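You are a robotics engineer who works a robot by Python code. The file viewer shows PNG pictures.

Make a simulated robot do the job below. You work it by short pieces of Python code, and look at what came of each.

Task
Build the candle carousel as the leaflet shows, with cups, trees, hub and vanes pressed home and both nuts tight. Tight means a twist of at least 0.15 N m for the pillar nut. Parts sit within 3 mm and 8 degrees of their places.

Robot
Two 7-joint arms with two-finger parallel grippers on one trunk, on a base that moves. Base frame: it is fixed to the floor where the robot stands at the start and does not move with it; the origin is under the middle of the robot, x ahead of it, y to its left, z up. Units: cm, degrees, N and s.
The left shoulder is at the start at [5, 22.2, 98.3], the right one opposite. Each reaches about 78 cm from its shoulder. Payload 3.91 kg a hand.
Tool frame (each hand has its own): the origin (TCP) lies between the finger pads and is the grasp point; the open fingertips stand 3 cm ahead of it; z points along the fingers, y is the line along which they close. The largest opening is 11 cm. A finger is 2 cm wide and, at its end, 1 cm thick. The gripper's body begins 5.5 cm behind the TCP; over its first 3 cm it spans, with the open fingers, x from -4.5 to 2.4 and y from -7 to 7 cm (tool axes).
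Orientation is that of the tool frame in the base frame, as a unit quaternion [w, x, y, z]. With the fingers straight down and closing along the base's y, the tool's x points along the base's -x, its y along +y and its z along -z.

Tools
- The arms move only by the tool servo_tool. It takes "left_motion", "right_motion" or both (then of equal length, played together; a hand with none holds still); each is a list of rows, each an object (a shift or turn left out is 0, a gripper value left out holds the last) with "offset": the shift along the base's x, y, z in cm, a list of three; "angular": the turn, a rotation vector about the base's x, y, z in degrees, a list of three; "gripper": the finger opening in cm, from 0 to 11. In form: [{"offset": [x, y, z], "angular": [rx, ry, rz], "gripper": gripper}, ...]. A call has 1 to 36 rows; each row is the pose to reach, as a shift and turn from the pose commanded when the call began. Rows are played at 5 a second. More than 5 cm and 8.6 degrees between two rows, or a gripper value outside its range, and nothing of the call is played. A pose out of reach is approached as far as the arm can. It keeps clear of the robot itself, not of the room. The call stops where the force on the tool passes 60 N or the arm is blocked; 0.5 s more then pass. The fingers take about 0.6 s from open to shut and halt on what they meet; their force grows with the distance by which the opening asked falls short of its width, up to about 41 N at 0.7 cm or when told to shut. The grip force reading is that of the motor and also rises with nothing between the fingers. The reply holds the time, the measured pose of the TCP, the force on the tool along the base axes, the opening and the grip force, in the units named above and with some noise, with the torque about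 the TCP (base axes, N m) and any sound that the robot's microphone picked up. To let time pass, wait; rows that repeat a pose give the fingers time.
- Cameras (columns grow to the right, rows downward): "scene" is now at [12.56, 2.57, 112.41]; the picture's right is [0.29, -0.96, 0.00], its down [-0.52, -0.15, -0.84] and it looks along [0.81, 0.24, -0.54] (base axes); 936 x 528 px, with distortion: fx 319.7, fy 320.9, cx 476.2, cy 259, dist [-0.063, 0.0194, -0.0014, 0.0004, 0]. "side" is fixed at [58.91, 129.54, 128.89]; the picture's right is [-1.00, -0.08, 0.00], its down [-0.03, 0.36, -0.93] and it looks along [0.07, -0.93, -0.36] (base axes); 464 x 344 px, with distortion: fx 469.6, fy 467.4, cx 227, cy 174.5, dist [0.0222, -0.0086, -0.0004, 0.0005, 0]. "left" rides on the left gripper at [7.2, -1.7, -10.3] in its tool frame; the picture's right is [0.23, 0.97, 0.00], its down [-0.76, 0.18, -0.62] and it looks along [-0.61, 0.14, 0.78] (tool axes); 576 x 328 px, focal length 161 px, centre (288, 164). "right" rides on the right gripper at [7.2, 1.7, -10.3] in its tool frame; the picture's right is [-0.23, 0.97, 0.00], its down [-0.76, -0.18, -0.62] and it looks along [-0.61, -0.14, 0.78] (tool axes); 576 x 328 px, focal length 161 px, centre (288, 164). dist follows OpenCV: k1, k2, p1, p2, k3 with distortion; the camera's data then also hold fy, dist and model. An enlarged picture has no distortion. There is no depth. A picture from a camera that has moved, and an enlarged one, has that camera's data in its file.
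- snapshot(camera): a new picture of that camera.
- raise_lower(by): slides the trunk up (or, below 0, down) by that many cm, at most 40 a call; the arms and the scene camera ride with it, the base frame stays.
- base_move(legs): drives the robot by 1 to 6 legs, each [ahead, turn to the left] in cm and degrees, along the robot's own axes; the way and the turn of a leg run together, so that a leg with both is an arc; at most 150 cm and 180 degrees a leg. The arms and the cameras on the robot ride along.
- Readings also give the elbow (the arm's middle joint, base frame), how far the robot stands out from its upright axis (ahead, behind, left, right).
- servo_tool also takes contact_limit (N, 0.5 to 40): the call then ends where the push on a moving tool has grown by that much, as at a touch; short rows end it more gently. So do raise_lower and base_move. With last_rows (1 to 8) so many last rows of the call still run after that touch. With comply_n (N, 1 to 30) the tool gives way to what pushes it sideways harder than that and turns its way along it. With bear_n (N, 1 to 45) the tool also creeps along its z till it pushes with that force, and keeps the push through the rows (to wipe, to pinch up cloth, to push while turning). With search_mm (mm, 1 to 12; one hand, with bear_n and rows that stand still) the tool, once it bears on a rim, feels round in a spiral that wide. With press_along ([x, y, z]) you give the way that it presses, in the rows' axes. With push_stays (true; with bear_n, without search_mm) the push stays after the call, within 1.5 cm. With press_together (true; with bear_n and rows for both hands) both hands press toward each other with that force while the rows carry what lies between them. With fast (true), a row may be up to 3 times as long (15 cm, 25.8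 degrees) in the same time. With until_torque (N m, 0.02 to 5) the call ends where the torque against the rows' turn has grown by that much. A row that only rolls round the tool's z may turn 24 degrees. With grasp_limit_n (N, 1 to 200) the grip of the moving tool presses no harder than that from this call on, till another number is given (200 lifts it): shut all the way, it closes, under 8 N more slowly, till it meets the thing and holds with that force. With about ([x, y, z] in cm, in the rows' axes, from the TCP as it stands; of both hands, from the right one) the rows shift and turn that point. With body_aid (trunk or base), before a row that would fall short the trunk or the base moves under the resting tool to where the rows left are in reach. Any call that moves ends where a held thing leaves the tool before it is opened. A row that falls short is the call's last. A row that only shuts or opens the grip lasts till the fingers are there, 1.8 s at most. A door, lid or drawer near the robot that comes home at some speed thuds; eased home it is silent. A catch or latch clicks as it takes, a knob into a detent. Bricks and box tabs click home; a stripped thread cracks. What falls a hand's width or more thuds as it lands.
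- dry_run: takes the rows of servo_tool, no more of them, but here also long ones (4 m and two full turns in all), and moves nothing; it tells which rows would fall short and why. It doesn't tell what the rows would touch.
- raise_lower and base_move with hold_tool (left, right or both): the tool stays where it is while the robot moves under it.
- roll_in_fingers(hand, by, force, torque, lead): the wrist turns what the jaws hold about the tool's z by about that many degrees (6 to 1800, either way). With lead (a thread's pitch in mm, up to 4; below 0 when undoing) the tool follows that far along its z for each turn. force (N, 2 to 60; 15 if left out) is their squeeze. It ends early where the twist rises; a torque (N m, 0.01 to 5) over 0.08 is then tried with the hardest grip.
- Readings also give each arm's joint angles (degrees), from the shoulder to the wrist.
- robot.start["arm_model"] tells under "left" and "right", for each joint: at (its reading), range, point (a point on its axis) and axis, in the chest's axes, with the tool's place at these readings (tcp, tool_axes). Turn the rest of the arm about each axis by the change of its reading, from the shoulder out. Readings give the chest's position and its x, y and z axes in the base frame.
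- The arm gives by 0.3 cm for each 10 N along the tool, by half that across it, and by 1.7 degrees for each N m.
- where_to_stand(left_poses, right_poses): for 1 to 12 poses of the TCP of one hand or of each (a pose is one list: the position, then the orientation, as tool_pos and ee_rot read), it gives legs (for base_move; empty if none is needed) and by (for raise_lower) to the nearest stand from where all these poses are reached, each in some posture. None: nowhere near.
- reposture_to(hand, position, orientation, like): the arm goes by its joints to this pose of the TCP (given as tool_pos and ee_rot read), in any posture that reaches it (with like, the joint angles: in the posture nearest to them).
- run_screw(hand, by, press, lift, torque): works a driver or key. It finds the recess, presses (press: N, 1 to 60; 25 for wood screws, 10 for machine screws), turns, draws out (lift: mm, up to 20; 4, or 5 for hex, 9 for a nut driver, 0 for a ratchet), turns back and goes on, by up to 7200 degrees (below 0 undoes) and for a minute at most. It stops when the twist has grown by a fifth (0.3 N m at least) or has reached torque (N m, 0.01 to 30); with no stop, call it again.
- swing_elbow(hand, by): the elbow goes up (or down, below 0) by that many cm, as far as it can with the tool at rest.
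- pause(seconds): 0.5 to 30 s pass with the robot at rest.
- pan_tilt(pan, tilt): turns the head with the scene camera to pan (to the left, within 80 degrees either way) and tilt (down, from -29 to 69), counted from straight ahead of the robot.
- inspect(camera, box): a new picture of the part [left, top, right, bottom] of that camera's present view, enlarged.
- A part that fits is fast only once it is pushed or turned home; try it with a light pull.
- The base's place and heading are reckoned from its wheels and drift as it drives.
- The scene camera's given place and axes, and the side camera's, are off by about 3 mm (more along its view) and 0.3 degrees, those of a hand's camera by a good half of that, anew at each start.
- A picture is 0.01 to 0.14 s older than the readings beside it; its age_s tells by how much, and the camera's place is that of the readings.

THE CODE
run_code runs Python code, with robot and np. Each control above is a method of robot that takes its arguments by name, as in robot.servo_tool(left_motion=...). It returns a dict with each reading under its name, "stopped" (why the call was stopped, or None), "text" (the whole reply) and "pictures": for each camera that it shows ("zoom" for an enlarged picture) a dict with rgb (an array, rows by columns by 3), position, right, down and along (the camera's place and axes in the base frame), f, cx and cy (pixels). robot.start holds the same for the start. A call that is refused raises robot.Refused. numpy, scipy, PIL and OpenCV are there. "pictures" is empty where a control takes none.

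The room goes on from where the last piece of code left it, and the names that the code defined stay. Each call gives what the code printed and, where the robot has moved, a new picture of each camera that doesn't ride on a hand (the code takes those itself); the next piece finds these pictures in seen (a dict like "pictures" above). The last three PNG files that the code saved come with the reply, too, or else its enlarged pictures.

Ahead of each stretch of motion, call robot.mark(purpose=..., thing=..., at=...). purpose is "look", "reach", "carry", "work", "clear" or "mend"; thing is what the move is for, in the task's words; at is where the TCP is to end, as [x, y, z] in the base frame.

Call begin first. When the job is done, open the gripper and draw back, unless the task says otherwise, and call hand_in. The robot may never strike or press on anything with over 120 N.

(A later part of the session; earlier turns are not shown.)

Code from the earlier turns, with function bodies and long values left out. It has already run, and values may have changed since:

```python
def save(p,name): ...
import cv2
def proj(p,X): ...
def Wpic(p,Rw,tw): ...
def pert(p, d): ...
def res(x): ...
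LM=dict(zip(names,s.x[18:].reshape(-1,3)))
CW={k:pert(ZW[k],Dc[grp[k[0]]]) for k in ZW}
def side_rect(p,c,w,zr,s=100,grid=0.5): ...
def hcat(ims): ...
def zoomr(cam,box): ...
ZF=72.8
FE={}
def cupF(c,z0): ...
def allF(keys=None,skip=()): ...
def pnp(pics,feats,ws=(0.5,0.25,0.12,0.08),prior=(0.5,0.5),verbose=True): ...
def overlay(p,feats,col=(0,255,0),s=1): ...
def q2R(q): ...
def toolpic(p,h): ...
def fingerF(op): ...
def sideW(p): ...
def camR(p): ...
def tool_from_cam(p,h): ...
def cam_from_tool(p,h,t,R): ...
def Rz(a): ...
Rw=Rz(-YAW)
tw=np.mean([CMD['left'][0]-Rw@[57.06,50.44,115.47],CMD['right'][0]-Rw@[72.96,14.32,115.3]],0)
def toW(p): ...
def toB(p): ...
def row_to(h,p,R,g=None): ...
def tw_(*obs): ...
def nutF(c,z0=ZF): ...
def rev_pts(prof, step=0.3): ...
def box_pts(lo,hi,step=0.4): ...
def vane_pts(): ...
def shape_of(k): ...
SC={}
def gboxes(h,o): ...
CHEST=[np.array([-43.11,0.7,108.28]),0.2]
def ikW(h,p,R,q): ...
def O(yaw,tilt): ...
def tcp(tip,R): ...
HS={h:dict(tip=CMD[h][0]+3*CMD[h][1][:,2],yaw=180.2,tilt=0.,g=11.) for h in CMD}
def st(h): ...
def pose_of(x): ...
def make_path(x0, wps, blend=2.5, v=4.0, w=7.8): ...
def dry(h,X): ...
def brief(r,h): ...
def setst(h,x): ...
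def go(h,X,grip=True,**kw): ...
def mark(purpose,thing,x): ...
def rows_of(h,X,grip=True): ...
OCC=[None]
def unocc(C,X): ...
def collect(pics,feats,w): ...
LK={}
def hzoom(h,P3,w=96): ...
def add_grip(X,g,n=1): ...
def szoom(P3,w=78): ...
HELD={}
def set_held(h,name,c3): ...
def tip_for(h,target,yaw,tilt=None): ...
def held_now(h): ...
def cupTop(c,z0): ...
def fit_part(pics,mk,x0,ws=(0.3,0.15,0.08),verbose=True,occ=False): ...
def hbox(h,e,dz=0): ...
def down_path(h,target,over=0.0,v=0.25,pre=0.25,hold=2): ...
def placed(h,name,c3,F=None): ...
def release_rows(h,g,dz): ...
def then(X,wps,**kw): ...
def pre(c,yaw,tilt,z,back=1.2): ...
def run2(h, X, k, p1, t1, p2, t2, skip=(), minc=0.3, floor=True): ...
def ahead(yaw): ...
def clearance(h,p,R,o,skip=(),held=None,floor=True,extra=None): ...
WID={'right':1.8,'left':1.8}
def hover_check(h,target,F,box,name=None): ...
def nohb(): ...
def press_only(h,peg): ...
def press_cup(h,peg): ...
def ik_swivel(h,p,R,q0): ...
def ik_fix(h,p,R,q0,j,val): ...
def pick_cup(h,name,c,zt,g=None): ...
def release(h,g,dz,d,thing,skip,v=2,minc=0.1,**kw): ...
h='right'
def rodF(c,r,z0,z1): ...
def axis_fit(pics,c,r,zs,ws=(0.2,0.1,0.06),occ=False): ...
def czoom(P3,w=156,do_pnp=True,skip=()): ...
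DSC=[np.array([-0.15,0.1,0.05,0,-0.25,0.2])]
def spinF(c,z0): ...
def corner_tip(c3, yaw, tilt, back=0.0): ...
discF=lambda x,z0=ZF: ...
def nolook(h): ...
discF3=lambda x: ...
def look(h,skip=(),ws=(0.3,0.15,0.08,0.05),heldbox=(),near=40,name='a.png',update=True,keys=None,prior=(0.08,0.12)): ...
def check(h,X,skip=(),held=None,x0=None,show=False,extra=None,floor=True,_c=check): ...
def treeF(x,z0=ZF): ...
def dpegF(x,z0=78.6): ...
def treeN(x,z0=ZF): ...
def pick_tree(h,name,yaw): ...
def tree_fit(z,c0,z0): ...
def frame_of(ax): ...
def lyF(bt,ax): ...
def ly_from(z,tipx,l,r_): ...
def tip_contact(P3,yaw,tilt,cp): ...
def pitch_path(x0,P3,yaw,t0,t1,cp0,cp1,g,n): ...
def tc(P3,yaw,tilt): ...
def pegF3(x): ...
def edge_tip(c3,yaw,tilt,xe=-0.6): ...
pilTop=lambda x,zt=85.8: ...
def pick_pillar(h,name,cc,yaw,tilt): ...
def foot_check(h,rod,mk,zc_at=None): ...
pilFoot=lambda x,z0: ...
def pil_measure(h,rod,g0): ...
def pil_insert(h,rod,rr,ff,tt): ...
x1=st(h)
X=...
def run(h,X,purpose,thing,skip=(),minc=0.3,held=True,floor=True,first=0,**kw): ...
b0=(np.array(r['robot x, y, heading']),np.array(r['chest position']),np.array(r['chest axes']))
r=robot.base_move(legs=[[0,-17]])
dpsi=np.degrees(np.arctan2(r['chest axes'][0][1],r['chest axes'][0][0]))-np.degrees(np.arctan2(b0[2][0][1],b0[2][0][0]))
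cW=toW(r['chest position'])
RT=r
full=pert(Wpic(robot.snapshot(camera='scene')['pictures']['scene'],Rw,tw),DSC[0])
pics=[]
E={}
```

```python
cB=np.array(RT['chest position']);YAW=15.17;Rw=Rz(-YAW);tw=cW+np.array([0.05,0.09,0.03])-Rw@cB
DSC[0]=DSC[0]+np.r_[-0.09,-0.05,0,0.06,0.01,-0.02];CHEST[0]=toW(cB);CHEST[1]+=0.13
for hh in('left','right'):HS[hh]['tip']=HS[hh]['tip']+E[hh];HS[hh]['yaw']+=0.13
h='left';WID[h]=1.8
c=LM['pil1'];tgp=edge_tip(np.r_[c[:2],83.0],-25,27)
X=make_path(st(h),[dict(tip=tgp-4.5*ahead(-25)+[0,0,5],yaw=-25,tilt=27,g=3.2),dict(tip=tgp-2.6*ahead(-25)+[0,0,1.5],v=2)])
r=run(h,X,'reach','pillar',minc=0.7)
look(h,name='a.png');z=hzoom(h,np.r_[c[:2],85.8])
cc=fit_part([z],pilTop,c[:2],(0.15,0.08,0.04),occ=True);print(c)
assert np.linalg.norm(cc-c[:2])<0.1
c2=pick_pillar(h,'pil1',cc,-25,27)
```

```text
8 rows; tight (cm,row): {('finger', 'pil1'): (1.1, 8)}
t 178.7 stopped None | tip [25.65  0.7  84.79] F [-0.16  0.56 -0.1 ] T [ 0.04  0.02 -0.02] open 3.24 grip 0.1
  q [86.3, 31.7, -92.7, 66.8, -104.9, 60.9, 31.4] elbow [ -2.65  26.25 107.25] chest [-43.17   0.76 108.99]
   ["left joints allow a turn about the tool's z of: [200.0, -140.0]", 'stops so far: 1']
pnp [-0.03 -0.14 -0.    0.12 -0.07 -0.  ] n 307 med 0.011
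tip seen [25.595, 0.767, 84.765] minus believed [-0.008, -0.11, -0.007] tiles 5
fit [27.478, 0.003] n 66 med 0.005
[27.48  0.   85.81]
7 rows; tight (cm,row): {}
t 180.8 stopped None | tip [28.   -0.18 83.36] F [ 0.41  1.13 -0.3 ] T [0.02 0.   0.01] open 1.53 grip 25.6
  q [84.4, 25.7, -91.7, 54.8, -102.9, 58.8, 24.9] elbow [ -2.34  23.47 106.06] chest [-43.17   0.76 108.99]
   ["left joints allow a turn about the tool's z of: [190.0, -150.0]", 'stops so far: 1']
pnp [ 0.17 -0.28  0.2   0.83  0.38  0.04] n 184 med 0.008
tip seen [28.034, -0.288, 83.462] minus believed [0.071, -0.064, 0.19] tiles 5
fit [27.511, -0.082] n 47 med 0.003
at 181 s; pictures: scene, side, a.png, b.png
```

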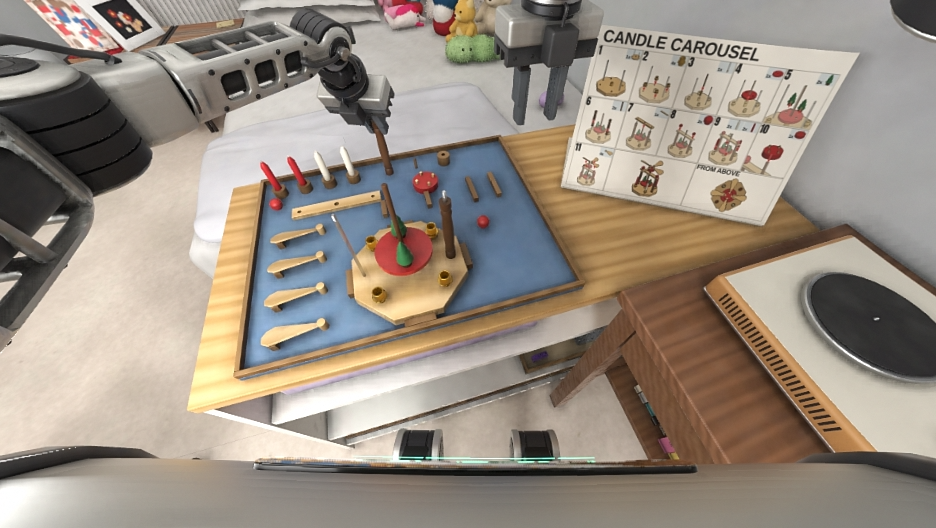

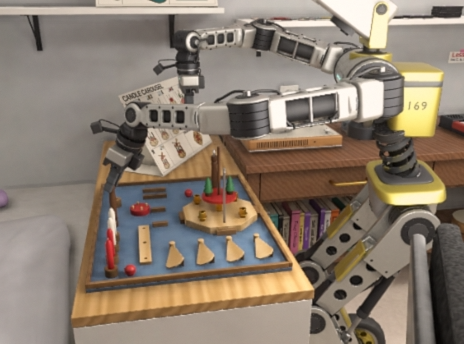

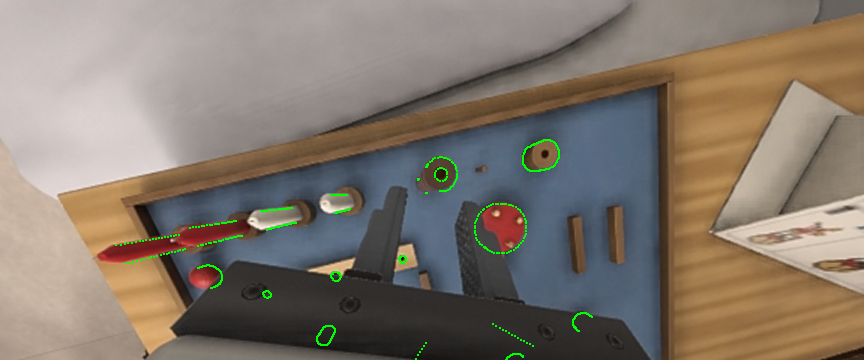

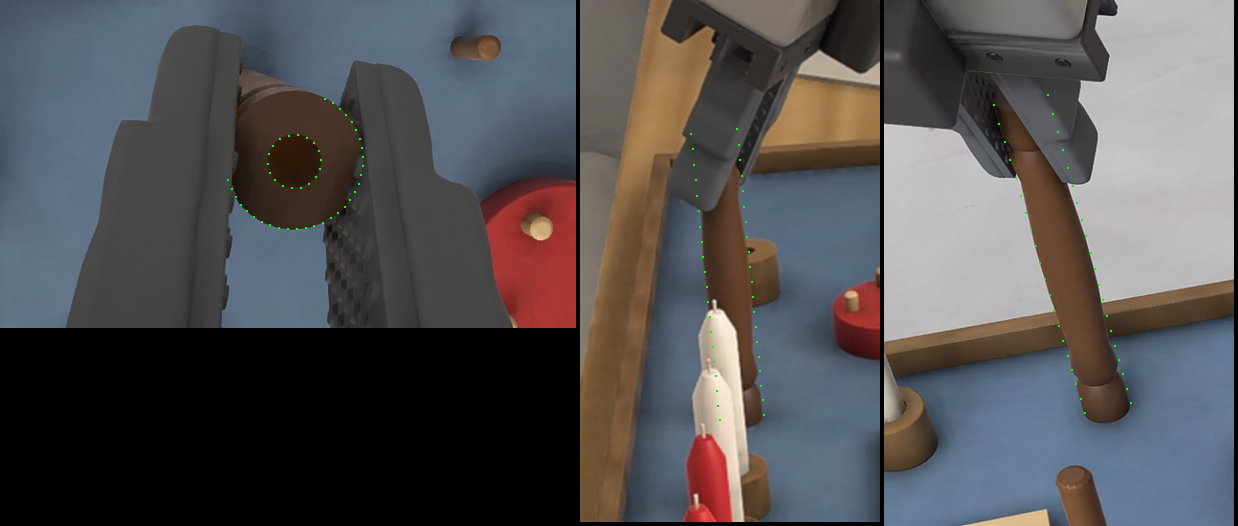

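```python
HS[h]['tip']=edge_tip(np.r_[cc[:2],83.0],-25,27);nolook(h);z=hzoom(h,np.r_[cc[:2],85.8])
c2=fit_part([z],pilTop,cc[:2],(0.15,0.08,0.04),occ=True)
set_held(h,'pil1',np.r_[c2,ZF]);SC['pins']=np.vstack([rev_pts([(73,.3),(75.4,.3)])+[27.49,v_,0] for v_ in(0,-6)])
tg=tip_for(h,[0,7.5,90.05],-25)
X=make_path(st(h),[dict(d=[0,0,3.0],v=1.5),dict(d=[0,0,3.5],v=3),dict(tip=tip_for(h,[12,6,91],-25)),dict(tip=tg+[2.0,0,1.5],v=3.5),dict(tip=tg,v=1.2)])
r=run(h,X,'carry','pillar',minc=0.3,skip=('pins',))
look(h,name=None,heldbox=hbox(h,[1.2,1.2,1.2],11));p_=held_now(h);print('held',p_)
rr,ff,mm,tt=pil_measure(h,[0,7.5],p_[:2])
```

```text
fit [27.458, 0.036] n 45 med 0.006
held at (tool) [-5.26 -0.02 12.07]
16 rows; tight (cm,row): {('held', 'rodL'): (0.72, 15)}
t 184.5 stopped None | tip [  0.61   7.19 100.54] F [0.74 0.42 1.4 ] T [-0.01  0.    0.02] open 1.52 grip 25.6
  q [108.1, 60.0, -83.5, 132.1, -92.7, 88.8, 64.5] elbow [ -9.54  39.65 114.29] chest [-43.23   0.73 109.06]
   ["left joints allow a turn about the tool's z of: [230.0, -100.0]", 'stops so far: 1']
pnp [-0.01 -0.07  0.    0.27  0.02 -0.02] n 603 med 0.022
tip seen [0.492, 7.24, 100.52] minus believed [-0.013, -0.0, -0.003] tiles 4
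held [-0.02  7.55 90.05]
pnp [-0.07  0.01  0.12 -0.    0.05 -0.02] n 313 med 0.013
fit [-0.01, 7.491] n 63 med 0.015
fit [0.048, 7.529] n 48 med 0.008
fit [-0.006, 7.533] n 68 med 0.004
fit [-0.01, 7.487] n 60 med 0.007
at 184 s; pictures: scene, side, b.png
```

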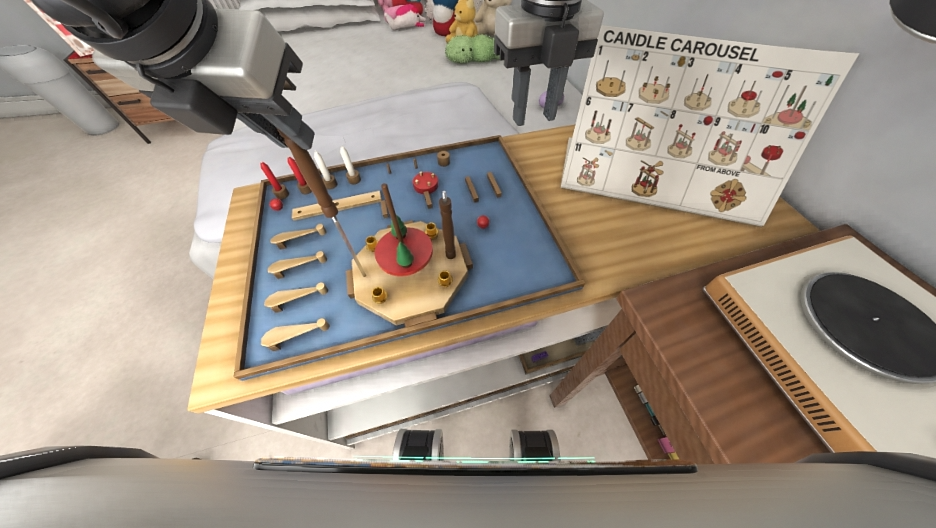

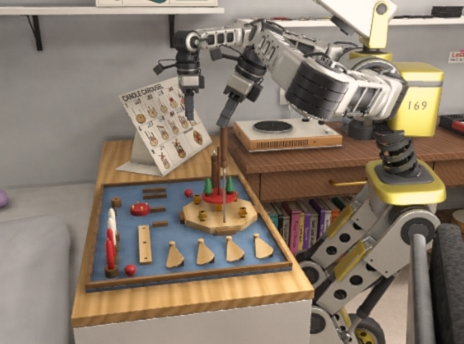

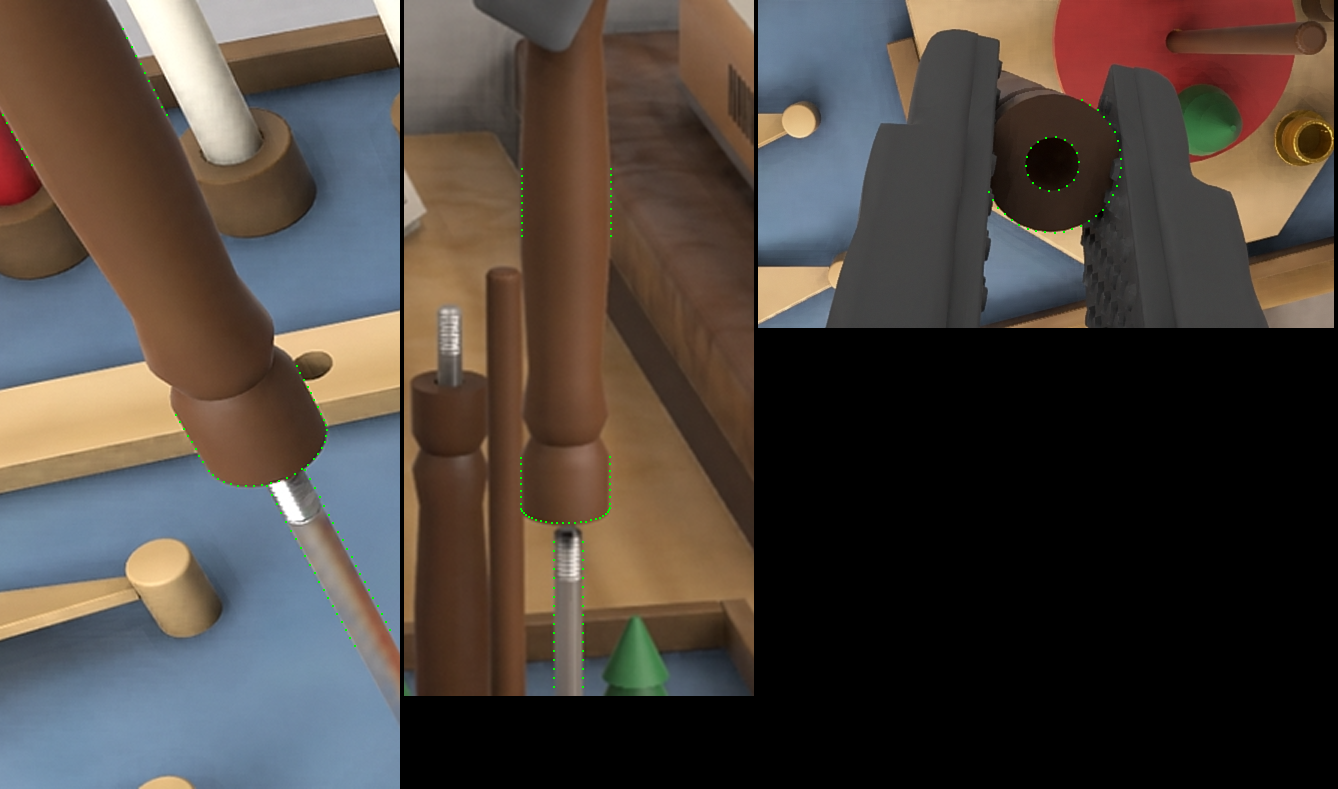

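```python
r=pil_insert(h,[0,7.5],rr,ff,tt)
```

```text
dtilt -0.1606477817300159 side lean 0.2888008837784752
31 rows; tight (cm,row): {('finger', 'rodL'): (0.51, 19)}
t 193.4 stopped stopped in row 29 (left hand): the force on the tool changed by as much as was asked; the commanded pose now lies on the row's line, as far along as the tool got | tip [ 0.45  7.18 85.42] F [0.52 0.38 1.8 ] T [0.01 0.01 0.03] open 1.52 grip 25.4
  q [88.9, 61.2, -99.4, 136.4, -123.8, 74.1, 72.8] elbow [ -9.28  39.95 108.49] chest [-43.18   0.74 109.26]
   ["left joints allow a turn about the tool's z of: [260.0, -100.0]", 'stops so far: 1', "stopped in row 29 (left hand): the force on the tool changed by as much as was asked; the commanded pose now lies on the row's line, as far along as the tool got"]
pnp [ 0.01 -0.09 -0.12  0.24 -0.07 -0.  ] n 385 med 0.017
tip seen [0.476, 7.146, 85.3] minus believed [0.029, -0.032, -0.124] tiles 6
held [ 0.03  7.45 74.83]
at 193 s; pictures: scene, side, b.png
```

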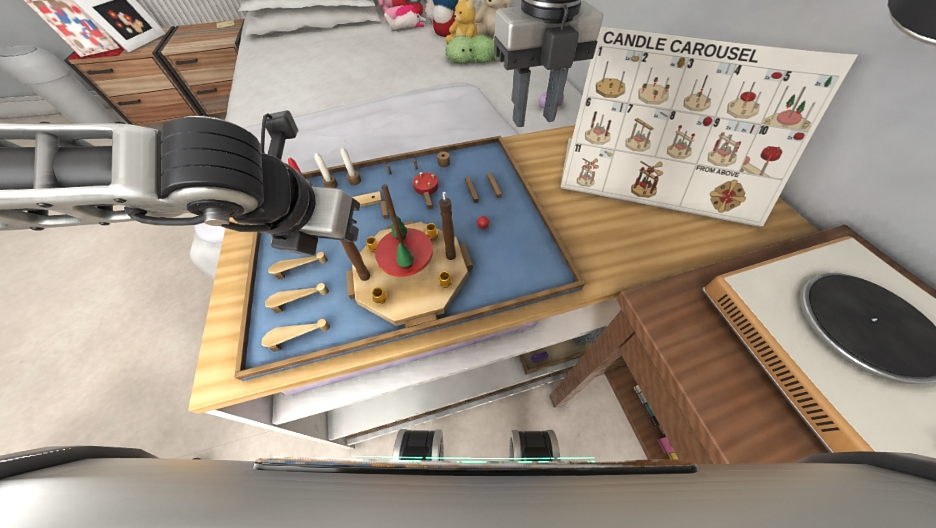

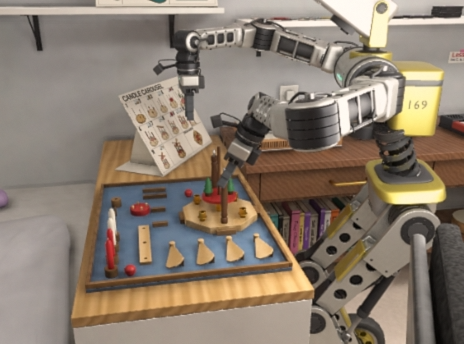

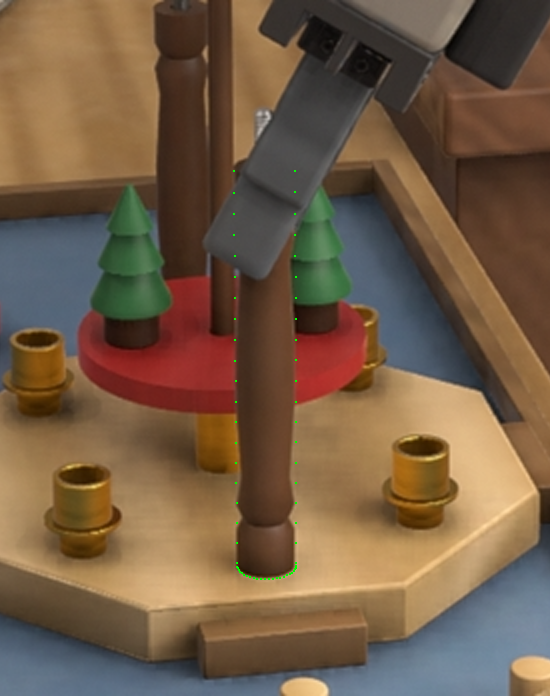

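```python
placed(h,'pil1',[0,7.5,74.8],[('cyl',[0,7.5],0.9,74.9,75.9),('cyl',[0,7.5],0.9,86.7,87.7)]);FE['rodL']=[('cyl',[0,7.5],0.3,87.9,88.4)]
x1=st(h);x1[5]=3.2
X=then(np.array([x1,x1]),[dict(d=[-0.5,0.3,6.3],v=2.5)],blend=1.5)
r=run(h,X,'clear','pillar',minc=0.3,first=1,grasp_limit_n=200)
c=LM['bM'];WID[h]=2.6
X=make_path(st(h),[dict(tip=[7,10,93],yaw=-45,tilt=15),dict(tip=[17.5,11.84,84],yaw=-88,tilt=0,g=4.0),dict(tip=[c[0],c[1],76.5],yaw=-89.8,v=2.5)])
r=run(h,X,'reach','bar',minc=0.7)
look(h,name='a.png')
holes={}
for k,r_ in(('bR',.375),('bM',.49)):
    z=hzoom(h,LM[k]);holes[k]=fit_part([z],lambda x:[('circ',[x[0],x[1],73.6],r_,'all')],LM[k][:2],(0.12,0.06),occ=True);print(LM[k])
```

```text
7 rows; tight (cm,row): {('finger', 'pil1'): (-0.12, 1), ('finger', 'rodL'): (1.3, 6)}
t 195.2 stopped None | tip [-0.07  7.46 91.68] F [-0.28 -0.65 -0.2 ] T [ 0.01  0.02 -0.02] open 3.23 grip 0.0
  q [96.5, 62.7, -91.9, 138.4, -110.3, 80.4, 69.7] elbow [ -9.9   40.4  110.79] chest [-43.17   0.73 109.26]
   ["left joints allow a turn about the tool's z of: [240.0, -100.0]", 'stops so far: 1']
15 rows; tight (cm,row): {}
t 198.7 stopped None | tip [20.18 11.8  76.42] F [-0.04  0.22  0.4 ] T [-0.02  0.01  0.02] open 4.04 grip 0.0
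  q [82.6, 34.1, -97.8, 54.8, -88.2, 76.7, -51.7] elbow [ -3.25  27.45 104.92] chest [-43.16   0.84 108.63]
   ["left joints allow a turn about the tool's z of: [120.0, -220.0]", 'stops so far: 1']
pnp [ 0.05  0.09 -0.01  0.15 -0.01  0.22] n 313 med 0.011
tip seen [20.251, 11.963, 76.51] minus believed [0.027, 0.119, 0.01] tiles 8
fit [20.228, 4.327] n 29 med 0.004
[20.25  4.35 73.58]
fit [20.205, 11.844] n 38 med 0.004
[20.22 11.84 73.58]
at 199 s; pictures: scene, side, a.png
```

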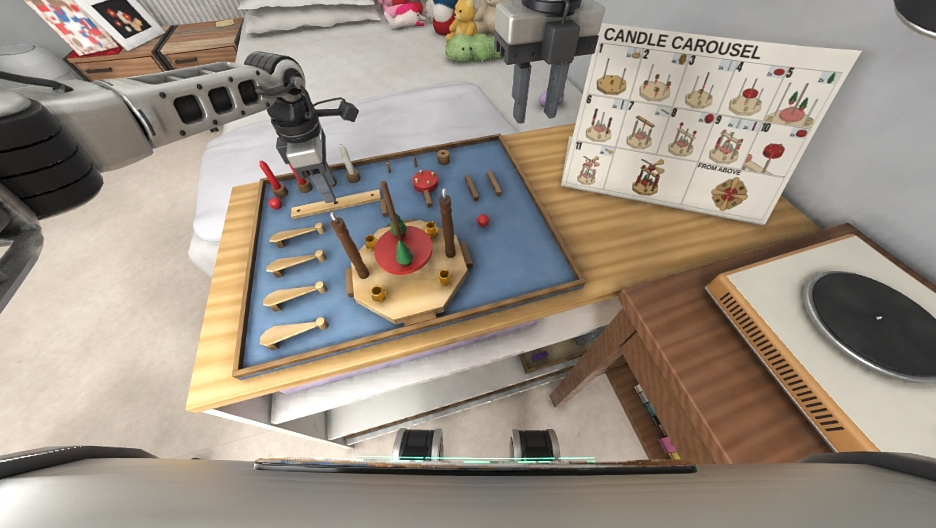

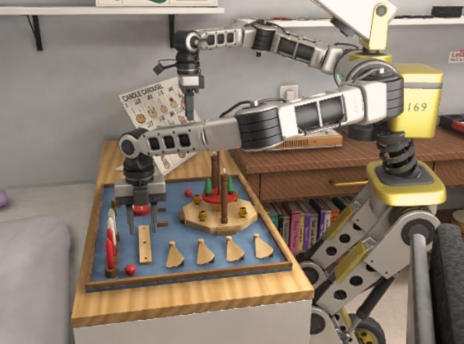

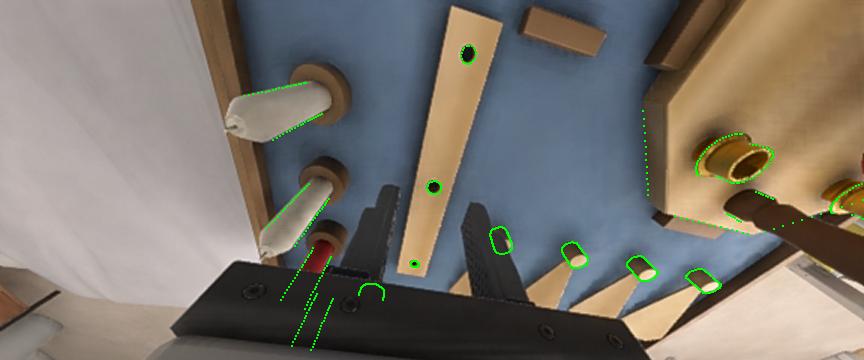

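```python
zs=szoom([22,12,82]);t,R=pose_of(st(h))
F=[('seg',t+R@[x,y,-5.5],t+R@[x,y,-10.5]) for x in(-2.6,) for y in(-6.4,6.4)]+FE['ca3']
save(overlay(zs,F,s=2),'b.png')
```

```text
at 199 s; pictures: b.png
```

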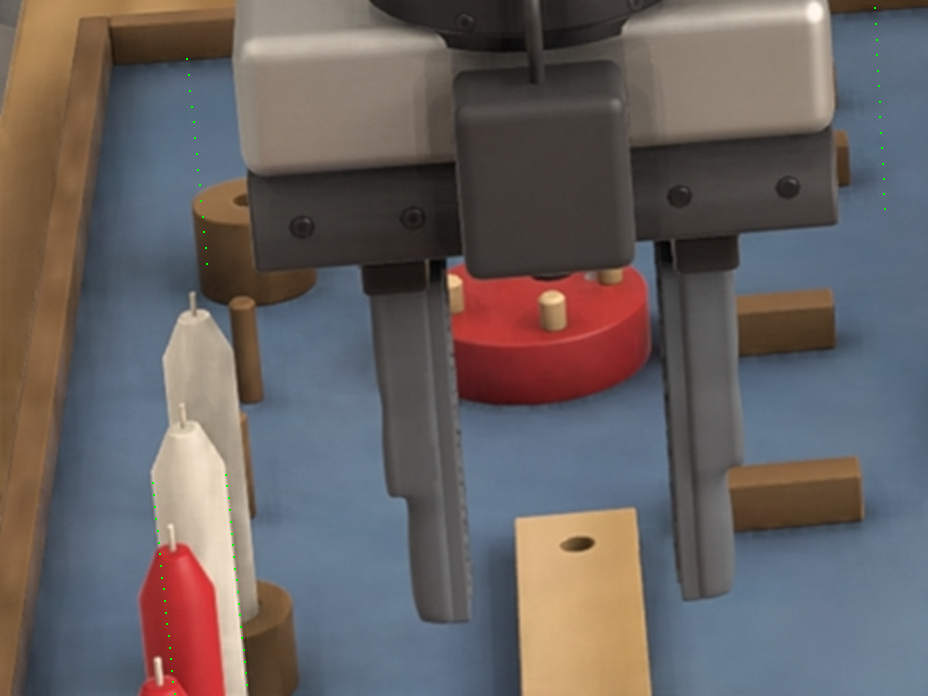

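```python
_gb=gboxes
def gboxes(h,o):
    B=[]
    for n,c_,e,Rb in _gb(h,o):
        if n=='body':e=np.array([2.6,5.65,2.55])
        if n=='cable':e=np.array([1.05,1.8,2.1])
        B.append((n,c_,e,Rb))
    return B
cM=holes['bM']
X=make_path(st(h),[dict(tip=[cM[0],cM[1],73.9],v=1.4),dict(tip=[cM[0],cM[1],72.93],v=0.5)],blend=1.5);X=add_grip(np.vstack([X,X[-1]]),0)
r=run(h,X,'reach','bar',skip=('bar',),minc=0.05);HS[h]['g']=0.
look(h,name='a.png',skip=('bar',))
for k,r_ in(('bR',.375),('bM',.49)):
    z=hzoom(h,LM[k]);holes[k]=fit_part([z],lambda x:[('circ',[x[0],x[1],73.6],r_,'all')],LM[k][:2],(0.12,0.06),occ=True)
zs=szoom([20,12,74]);save(hcat([overlay(z,FE['bar']),overlay(zs,FE['bar'])]),'b.png')
```

```text
8 rows; tight (cm,row): {('finger', 'floor'): (0.13, 6)}
t 200.7 stopped None | tip [20.15 11.72 72.92] F [-0.65  0.28  0.1 ] T [0.02 0.01 0.01] open 2.53 grip 41.3
  q [78.7, 31.8, -98.1, 50.9, -88.7, 73.1, -53.1] elbow [ -3.18  26.71 103.41] chest [-43.16   0.84 108.63]
   ["left joints allow a turn about the tool's z of: [110.0, -220.0]", 'stops so far: 1']
pnp [ 0.03 -0.08 -0.04  0.16 -0.01  0.21] n 238 med 0.007
tip seen [20.214, 11.79, 72.913] minus believed [0.01, -0.054, -0.017] tiles 6
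fit [20.238, 4.325] n 29 med 0.005
fit [20.219, 11.84] n 38 med 0.002
at 201 s; pictures: scene, side, a.png, b.png
```

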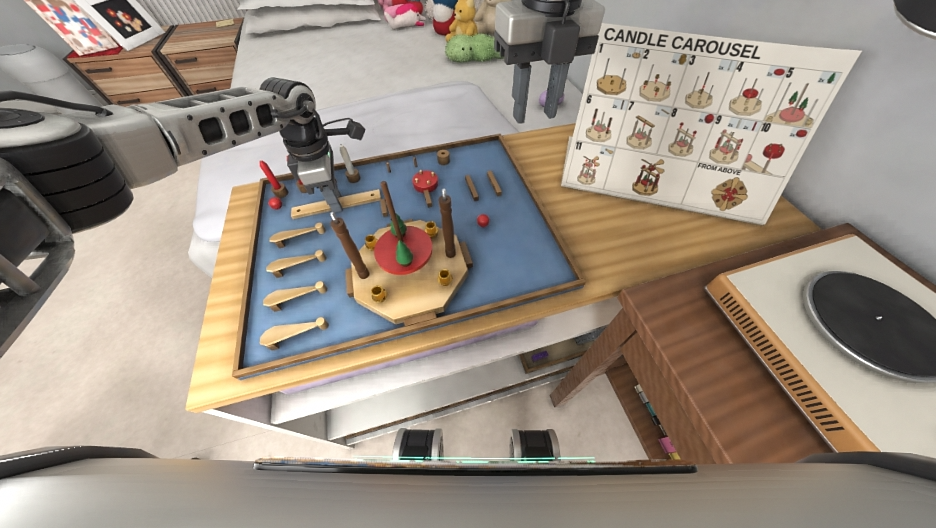

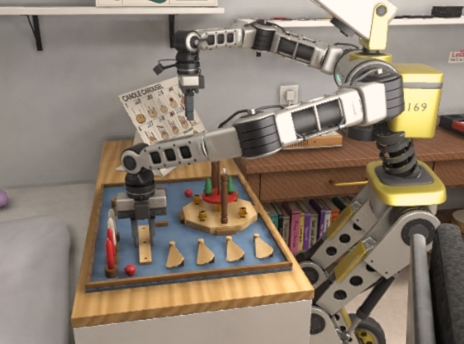

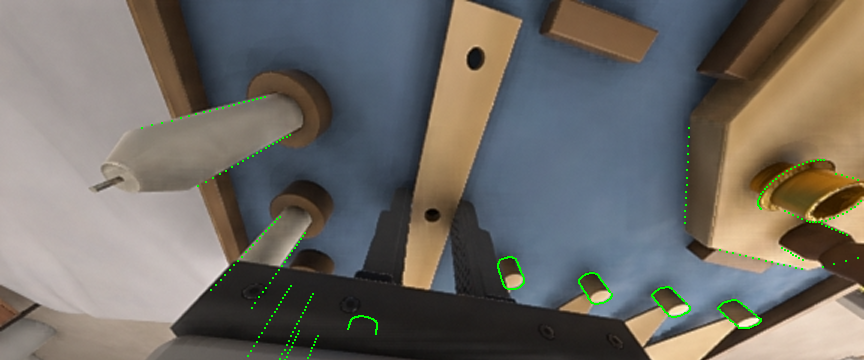

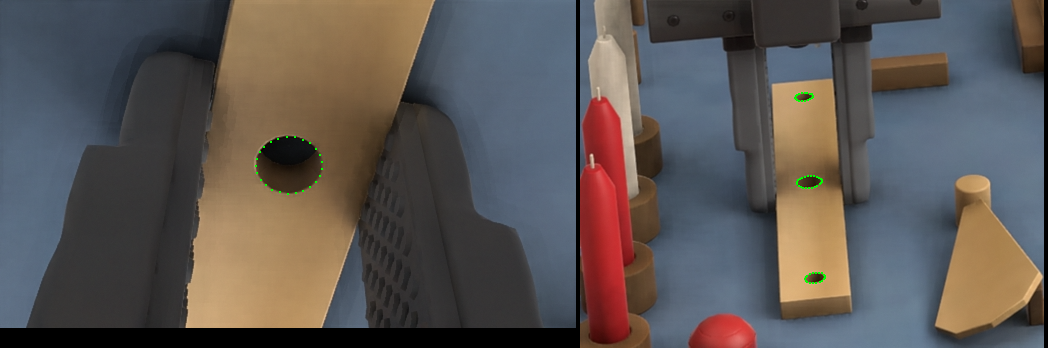

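```python
set_held(h,'bar',np.r_[holes['bM'],ZF]);HELD[h]['hR']=LK['R'].T@(np.r_[holes['bR'],ZF]-LK['t'])
yb=HS[h]['yaw']-0.145
tg=tip_for(h,[0,0,93.3],yb)
X=make_path(st(h),[dict(d=[0,0,3.0],v=1.8),dict(tip=[12,5,92.5],yaw=yb),dict(tip=tg+[1.8,0.5,1.6],v=3.5),dict(tip=tg,v=1.2)])
r=run(h,X,'carry','bar',minc=0.1)
hb=lambda:[('held',HELD[h]['pt']+[0,0,-0.4],np.array([9,1.3,0.45]),None)]
look(h,name='a.png',heldbox=hb());p_=held_now(h);pR=LK['t']+LK['R']@HELD[h]['hR'];print('held',p_,pR)
zc=czoom([0,0,90]);zs=szoom([0,0,91]);OCC[0]=None
sp=fit_part([zc,zs],lambda x:[('cyl',x,0.4,89.0,91.0)],[0,0],(0.3,0.15,0.06))
F=[('cyl',sp,0.4,88,92.7),('circ',p_+[0,0,.8],.49,'all'),('circ',pR+[0,0,.8],.375,'all'),('circ',2*p_-pR+[0,0,.8],.375,'all')]
save(hcat([overlay(zc,F),overlay(zs,F,s=1.5)]),'b.png')
```

```text
held at (tool) [-0.05 -0.    3.11]
15 rows; tight (cm,row): {('finger', 'floor'): (0.3, 1), ('held', 'blocks'): (0.99, 2), ('held', 'spin'): (0.51, 15)}
t 204.0 stopped None | tip [-0.    0.07 93.45] F [-0.61 -0.35 -0.9 ] T [ 0.01  0.04 -0.02] open 2.53 grip 40.9
  q [101.1, 35.9, -91.0, 105.5, -79.6, 93.1, -3.3] elbow [ -3.55  28.38 113.61] chest [-43.11   0.76 108.73]
   ["left joints allow a turn about the tool's z of: [170.0, -180.0]", 'stops so far: 1']
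pnp [ 0.09 -0.15 -0.18  0.62  0.28 -0.08] n 413 med 0.016
tip seen [0.032, -0.06, 93.318] minus believed [0.036, -0.01, -0.095] tiles 7
held [ 0.04 -0.01 93.21] [-0.   -7.52 93.15]
pnp [ 0.13  0.06  0.33 -0.04  0.32 -0.04] n 293 med 0.016
fit [-0.03, 0.013] n 73 med 0.02
at 204 s; pictures: scene, side, a.png, b.png
```

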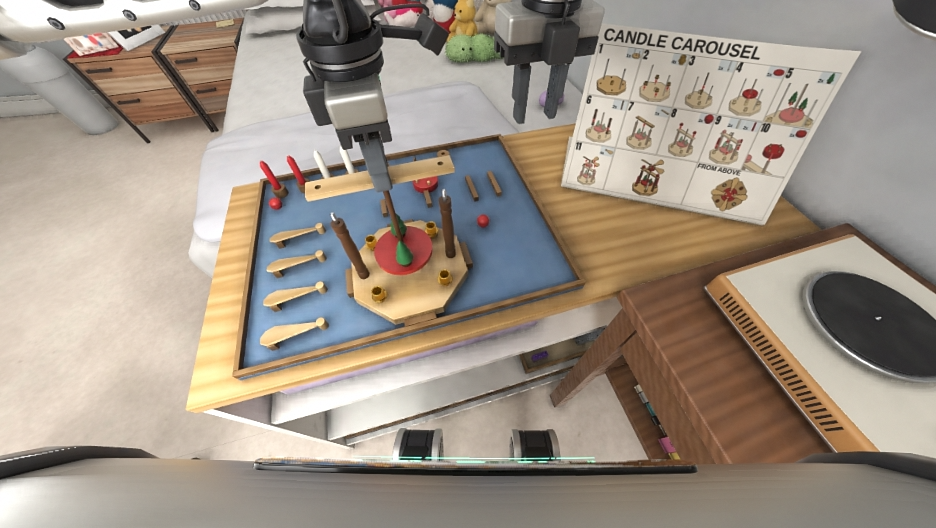

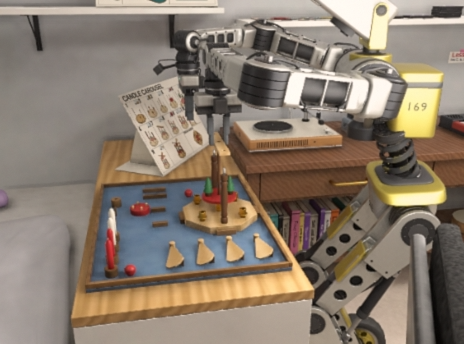

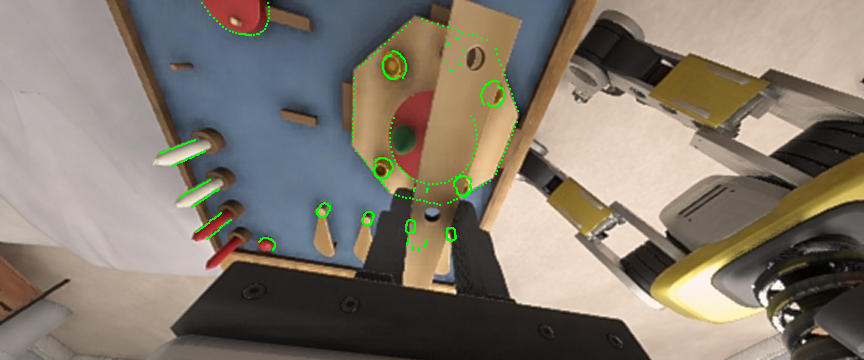

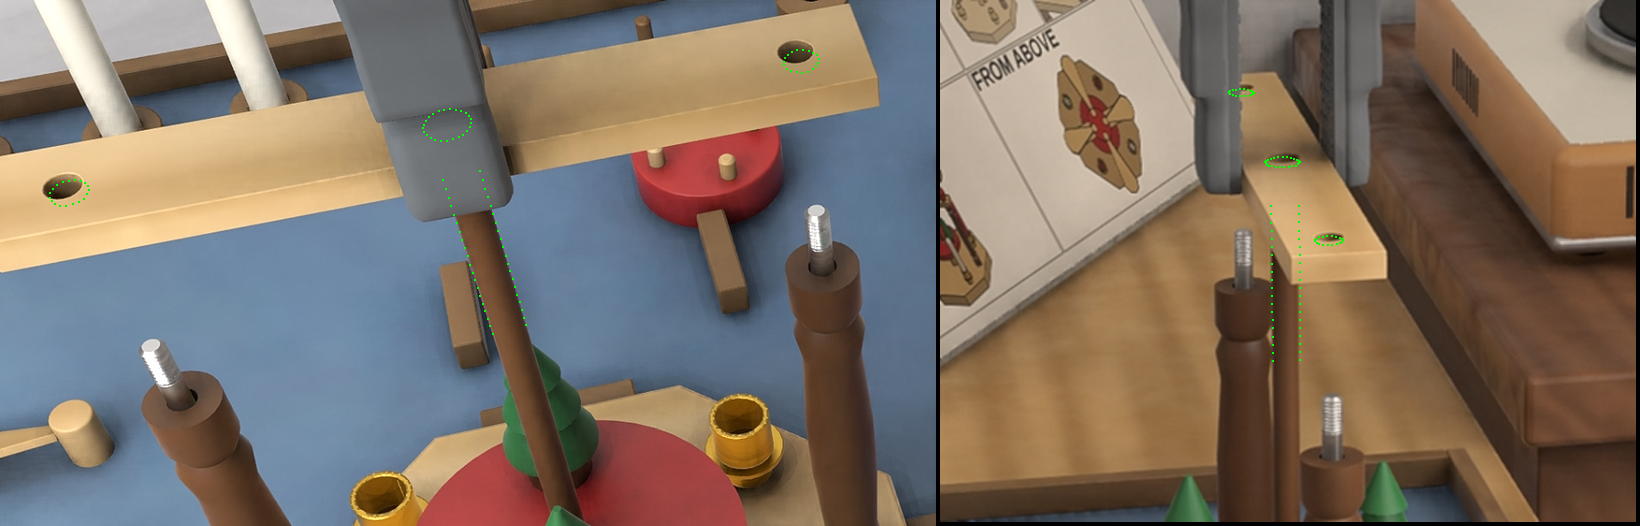

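```python
def cscene(P3s,w=156,skip=()):
    full=pert(Wpic(robot.snapshot(camera='scene')['pictures']['scene'],Rw,tw),DSC[0]);pics=[]
    for P3,ww in [(p,w) for p in P3s]+[(p,156) for p in([0,0,76],[3,18,74],[26,16,76],[20,-9,74])]:
        m=proj(full,P3);hh=ww*528/936;pics.append(pert(Wpic(zoomr('scene',[m[0]-ww/2,m[1]-hh/2,m[0]+ww/2,m[1]+hh/2]),Rw,tw),DSC[0]))
    o=OCC[0];OCC[0]=None
    d,pw=pnp(pics,allF(skip=skip),ws=(0.3,0.15,0.08,0.05),prior=(0.1,0.1));OCC[0]=o
    return pw[:len(P3s)]
zc,=cscene([[0,0,90]]);OCC[0]=None
sp=fit_part([zc,zs],lambda x:[('cyl',x,0.4,89.0,91.0)],[0,0],(0.3,0.15,0.06))
rL=fit_part([zc,zs],lambda x:[('cyl',x,0.3,88.0,89.2)],[0,7.5],(0.15,0.06));rR=fit_part([zc,zs],lambda x:[('cyl',x,0.3,88.0,89.2)],[0,-7.5],(0.15,0.06))
hF=lambda x:[('circ',x,.375,'all')]
hL=fit_part([zc,zs],hF,[0.04,7.55,94.15],(0.2,0.1,0.05));hR=fit_part([zc,zs],hF,[0,-7.45,94.1],(0.2,0.1,0.05))
save(hcat([overlay(zc,hF(hL)+hF(hR)+rodF(rL,.3,88,89.3)+rodF(rR,.3,88,89.3)),overlay(zs,hF(hL)+hF(hR)+rodF(rL,.3,88,89.3)+rodF(rR,.3,88,89.3),s=1.5)]),'b.png')
```

```text
pnp [ 0.02  0.    0.09 -0.    0.07  0.  ] n 1121 med 0.017
fit [-0.032, -0.003] n 73 med 0.018
fit [-0.018, 7.484] n 50 med 0.02
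fit [-0.031, -7.504] n 38 med 0.009
fit [0.053, 7.538, 94.147] n 58 med 0.006
fit [-0.01, -7.447, 94.104] n 50 med 0.005
at 204 s; pictures: b.png
```

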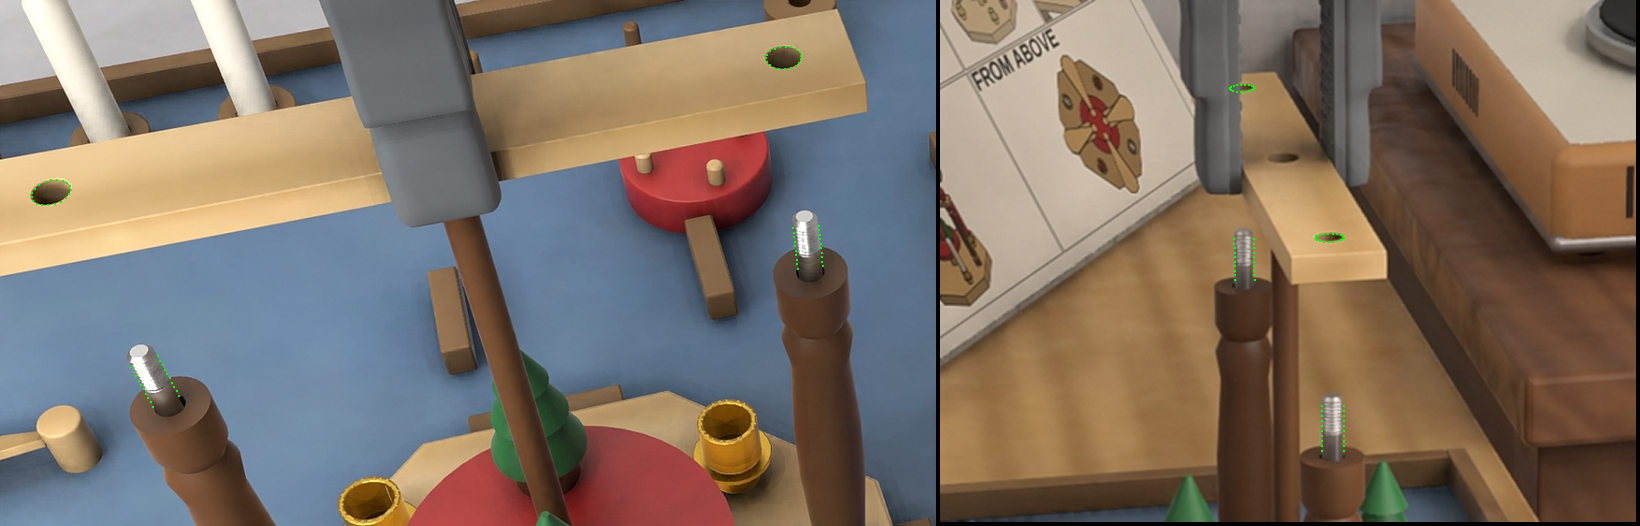

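```python
X=make_path(st(h),[dict(d=[-0.046,-0.055,-0.2],yaw=HS[h]['yaw']+0.19,n=1.5),dict(d=[0,0,-0.9],v=0.25),dict(d=[0,0,-2.2],v=0.7),dict(d=[0,0,-0.9],v=0.22),dict(d=[0,0,-0.9],v=0.4),dict(d=[0,0,-0.9],v=0.16)],blend=1.0)
r=run(h,X,'carry','bar',held=False,minc=0.3,grip=False,contact_limit=5)
zc,=cscene([[0,0,88]]);zs=szoom([0,0,89]);OCC[0]=None
save(hcat([zc['rgb'],cv2.resize(zs['rgb'],None,fx=1.5,fy=1.5)]),'b.png')
```

```text
22 rows; tight (cm,row): {('finger', 'spin'): (0.89, 3)}
t 209.0 stopped stopped in row 21 (left hand): the force on the tool changed by as much as was asked; the commanded pose now lies on the row's line, as far along as the tool got | tip [-0.02 -0.09 87.95] F [ 0.18  0.68 -0.1 ] T [-0.08 -0.04 -0.01] open 2.53 grip 41.1
  q [95.3, 36.0, -94.2, 106.9, -86.0, 87.8, -2.5] elbow [ -3.33  28.56 111.06] chest [-43.12   0.76 108.73]
   ["left joints allow a turn about the tool's z of: [170.0, -170.0]", 'stops so far: 1', "stopped in row 21 (left hand): the force on the tool changed by as much as was asked; the commanded pose now lies on the row's line, as far along as the tool got"]
pnp [ 0.01 -0.02  0.01  0.02  0.01  0.03] n 1078 med 0.017
at 209 s; pictures: scene, side, b.png
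```

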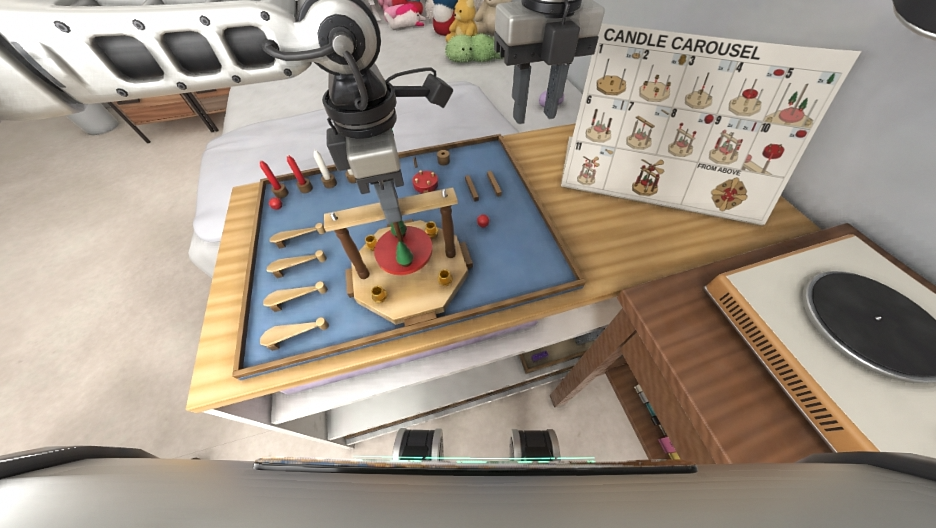

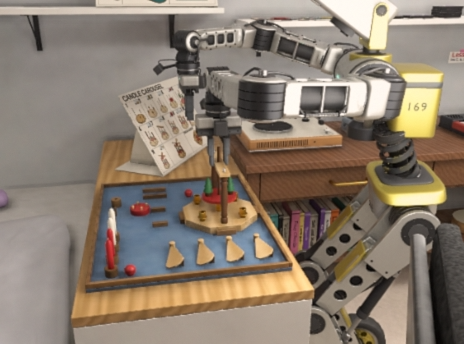

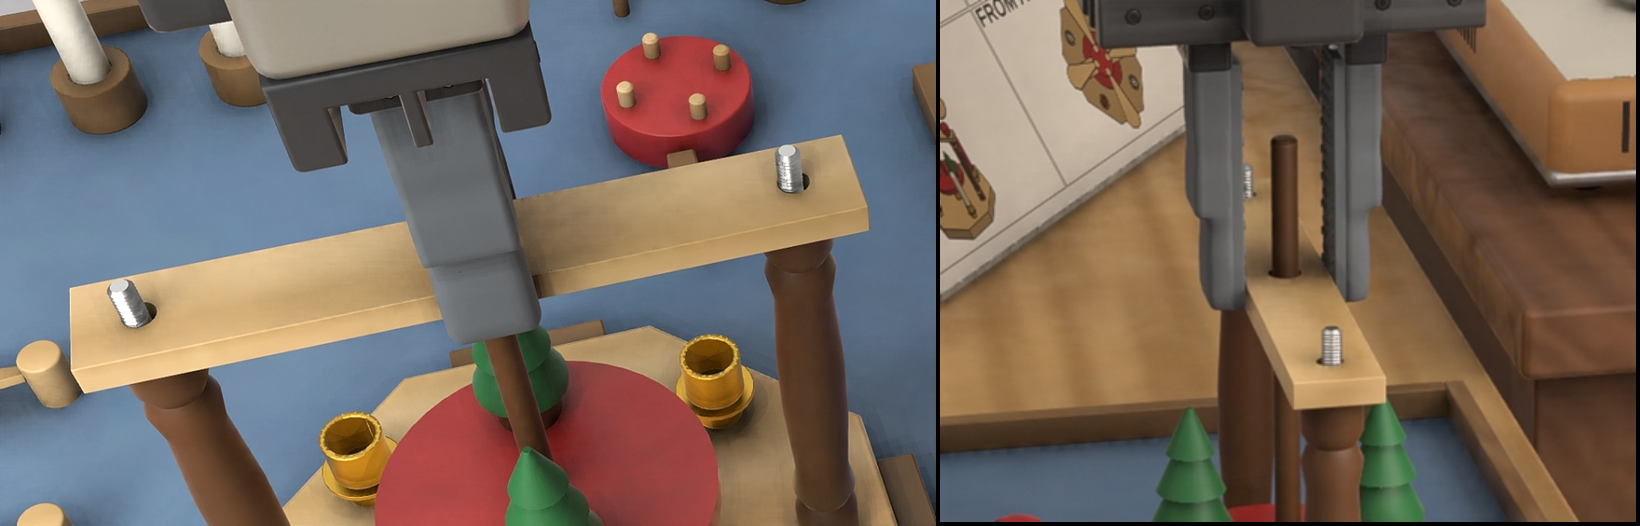

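```python
placed(h,'bar',[0,0,87.8],[('seg',[s*1.3,-9,88.6],[s*1.3,9,88.6],[s,0,0],'far') for s in(1,-1)]+[('seg',[s*1.3,-9,87.8],[s*1.3,9,87.8],[s,0,0],'near') for s in(1,-1)])
FE.pop('bar')
FE['rodL']=[('cyl',[0,7.5],0.3,88.8,89.3)];FE['rodR']=[('cyl',[0,-7.5],0.3,88.8,89.3)]
FE['spin']=[('cyl',[0,0],0.4,80,87.4),('cyl',[0,0],0.4,89,92.5)]
x1=st(h);x1[5]=3.6
X=then(np.array([x1,x1]),[dict(d=[0,0,6.3],v=2.5)],blend=1.5)
r=run(h,X,'clear','bar',minc=0.3,first=1)
c=LM['nutL'];WID[h]=2.3
X=make_path(st(h),[dict(tip=[10,12,94],yaw=-55),dict(tip=[c[0]-1.5,c[1]-0.5,84],yaw=-8,g=3.2),dict(tip=[c[0],c[1],77.0],v=2.5)])
r=run(h,X,'reach','nut',minc=0.7)
look(h,name='a.png');z=hzoom(h,np.r_[c[:2],74])
nutV=lambda x,z0=ZF:[('cyl',x,1.165,z0+0.75,z0+1.45),('circ',[x[0],x[1],z0+0.7],1.165,'near'),('circ',[x[0],x[1],z0+1.5],1.165,'far')]
cc=fit_part([z],nutV,c[:2],(0.15,0.08),occ=True);print(c)
zt=czoom([0,7.5,89],w=100,do_pnp=False)
save(hcat([overlay(z,nutV(cc),s=1.5),side_rect(CW['s1'],[0,7.5],0.8,(88,90),240,0.125)]),'b.png')
```

```text
7 rows; tight (cm,row): {('finger', 'bar'): (-0.03, 1), ('finger', 'spin'): (1.38, 5)}
t 210.8 stopped None | tip [-0.12 -0.07 94.16] F [0.23 0.46 0.3 ] T [-0.01 -0.02  0.01] open 3.59 grip 0.0
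  q [101.1, 35.8, -89.5, 105.2, -79.3, 94.5, -2.7] elbow [ -3.42  28.27 113.5 ] chest [-43.12   0.76 108.73]
   ["left joints allow a turn about the tool's z of: [170.0, -180.0]", 'stops so far: 1']
16 rows; tight (cm,row): {('finger', 'spin'): (1.45, 2)}
t 214.2 stopped None | tip [23.52 24.06 77.09] F [-0.25 -0.55  0.2 ] T [-0.03  0.03  0.02] open 3.23 grip 0.1
  q [81.5, 39.5, -95.5, 39.4, -85.5, 78.3, 8.5] elbow [ -4.05  30.31 104.89] chest [-43.01   0.74 108.6 ]
   ["left joints allow a turn about the tool's z of: [180.0, -160.0]", 'stops so far: 1']
pnp [ 0.09 -0.   -0.02  0.    0.43 -0.17] n 214 med 0.009
tip seen [23.553, 24.075, 77.034] minus believed [-0.009, 0.021, 0.034] tiles 4
fit [23.541, 24.073] n 65 med 0.012
[23.56 24.05 75.  ]
at 214 s; pictures: scene, side, a.png, b.png
```

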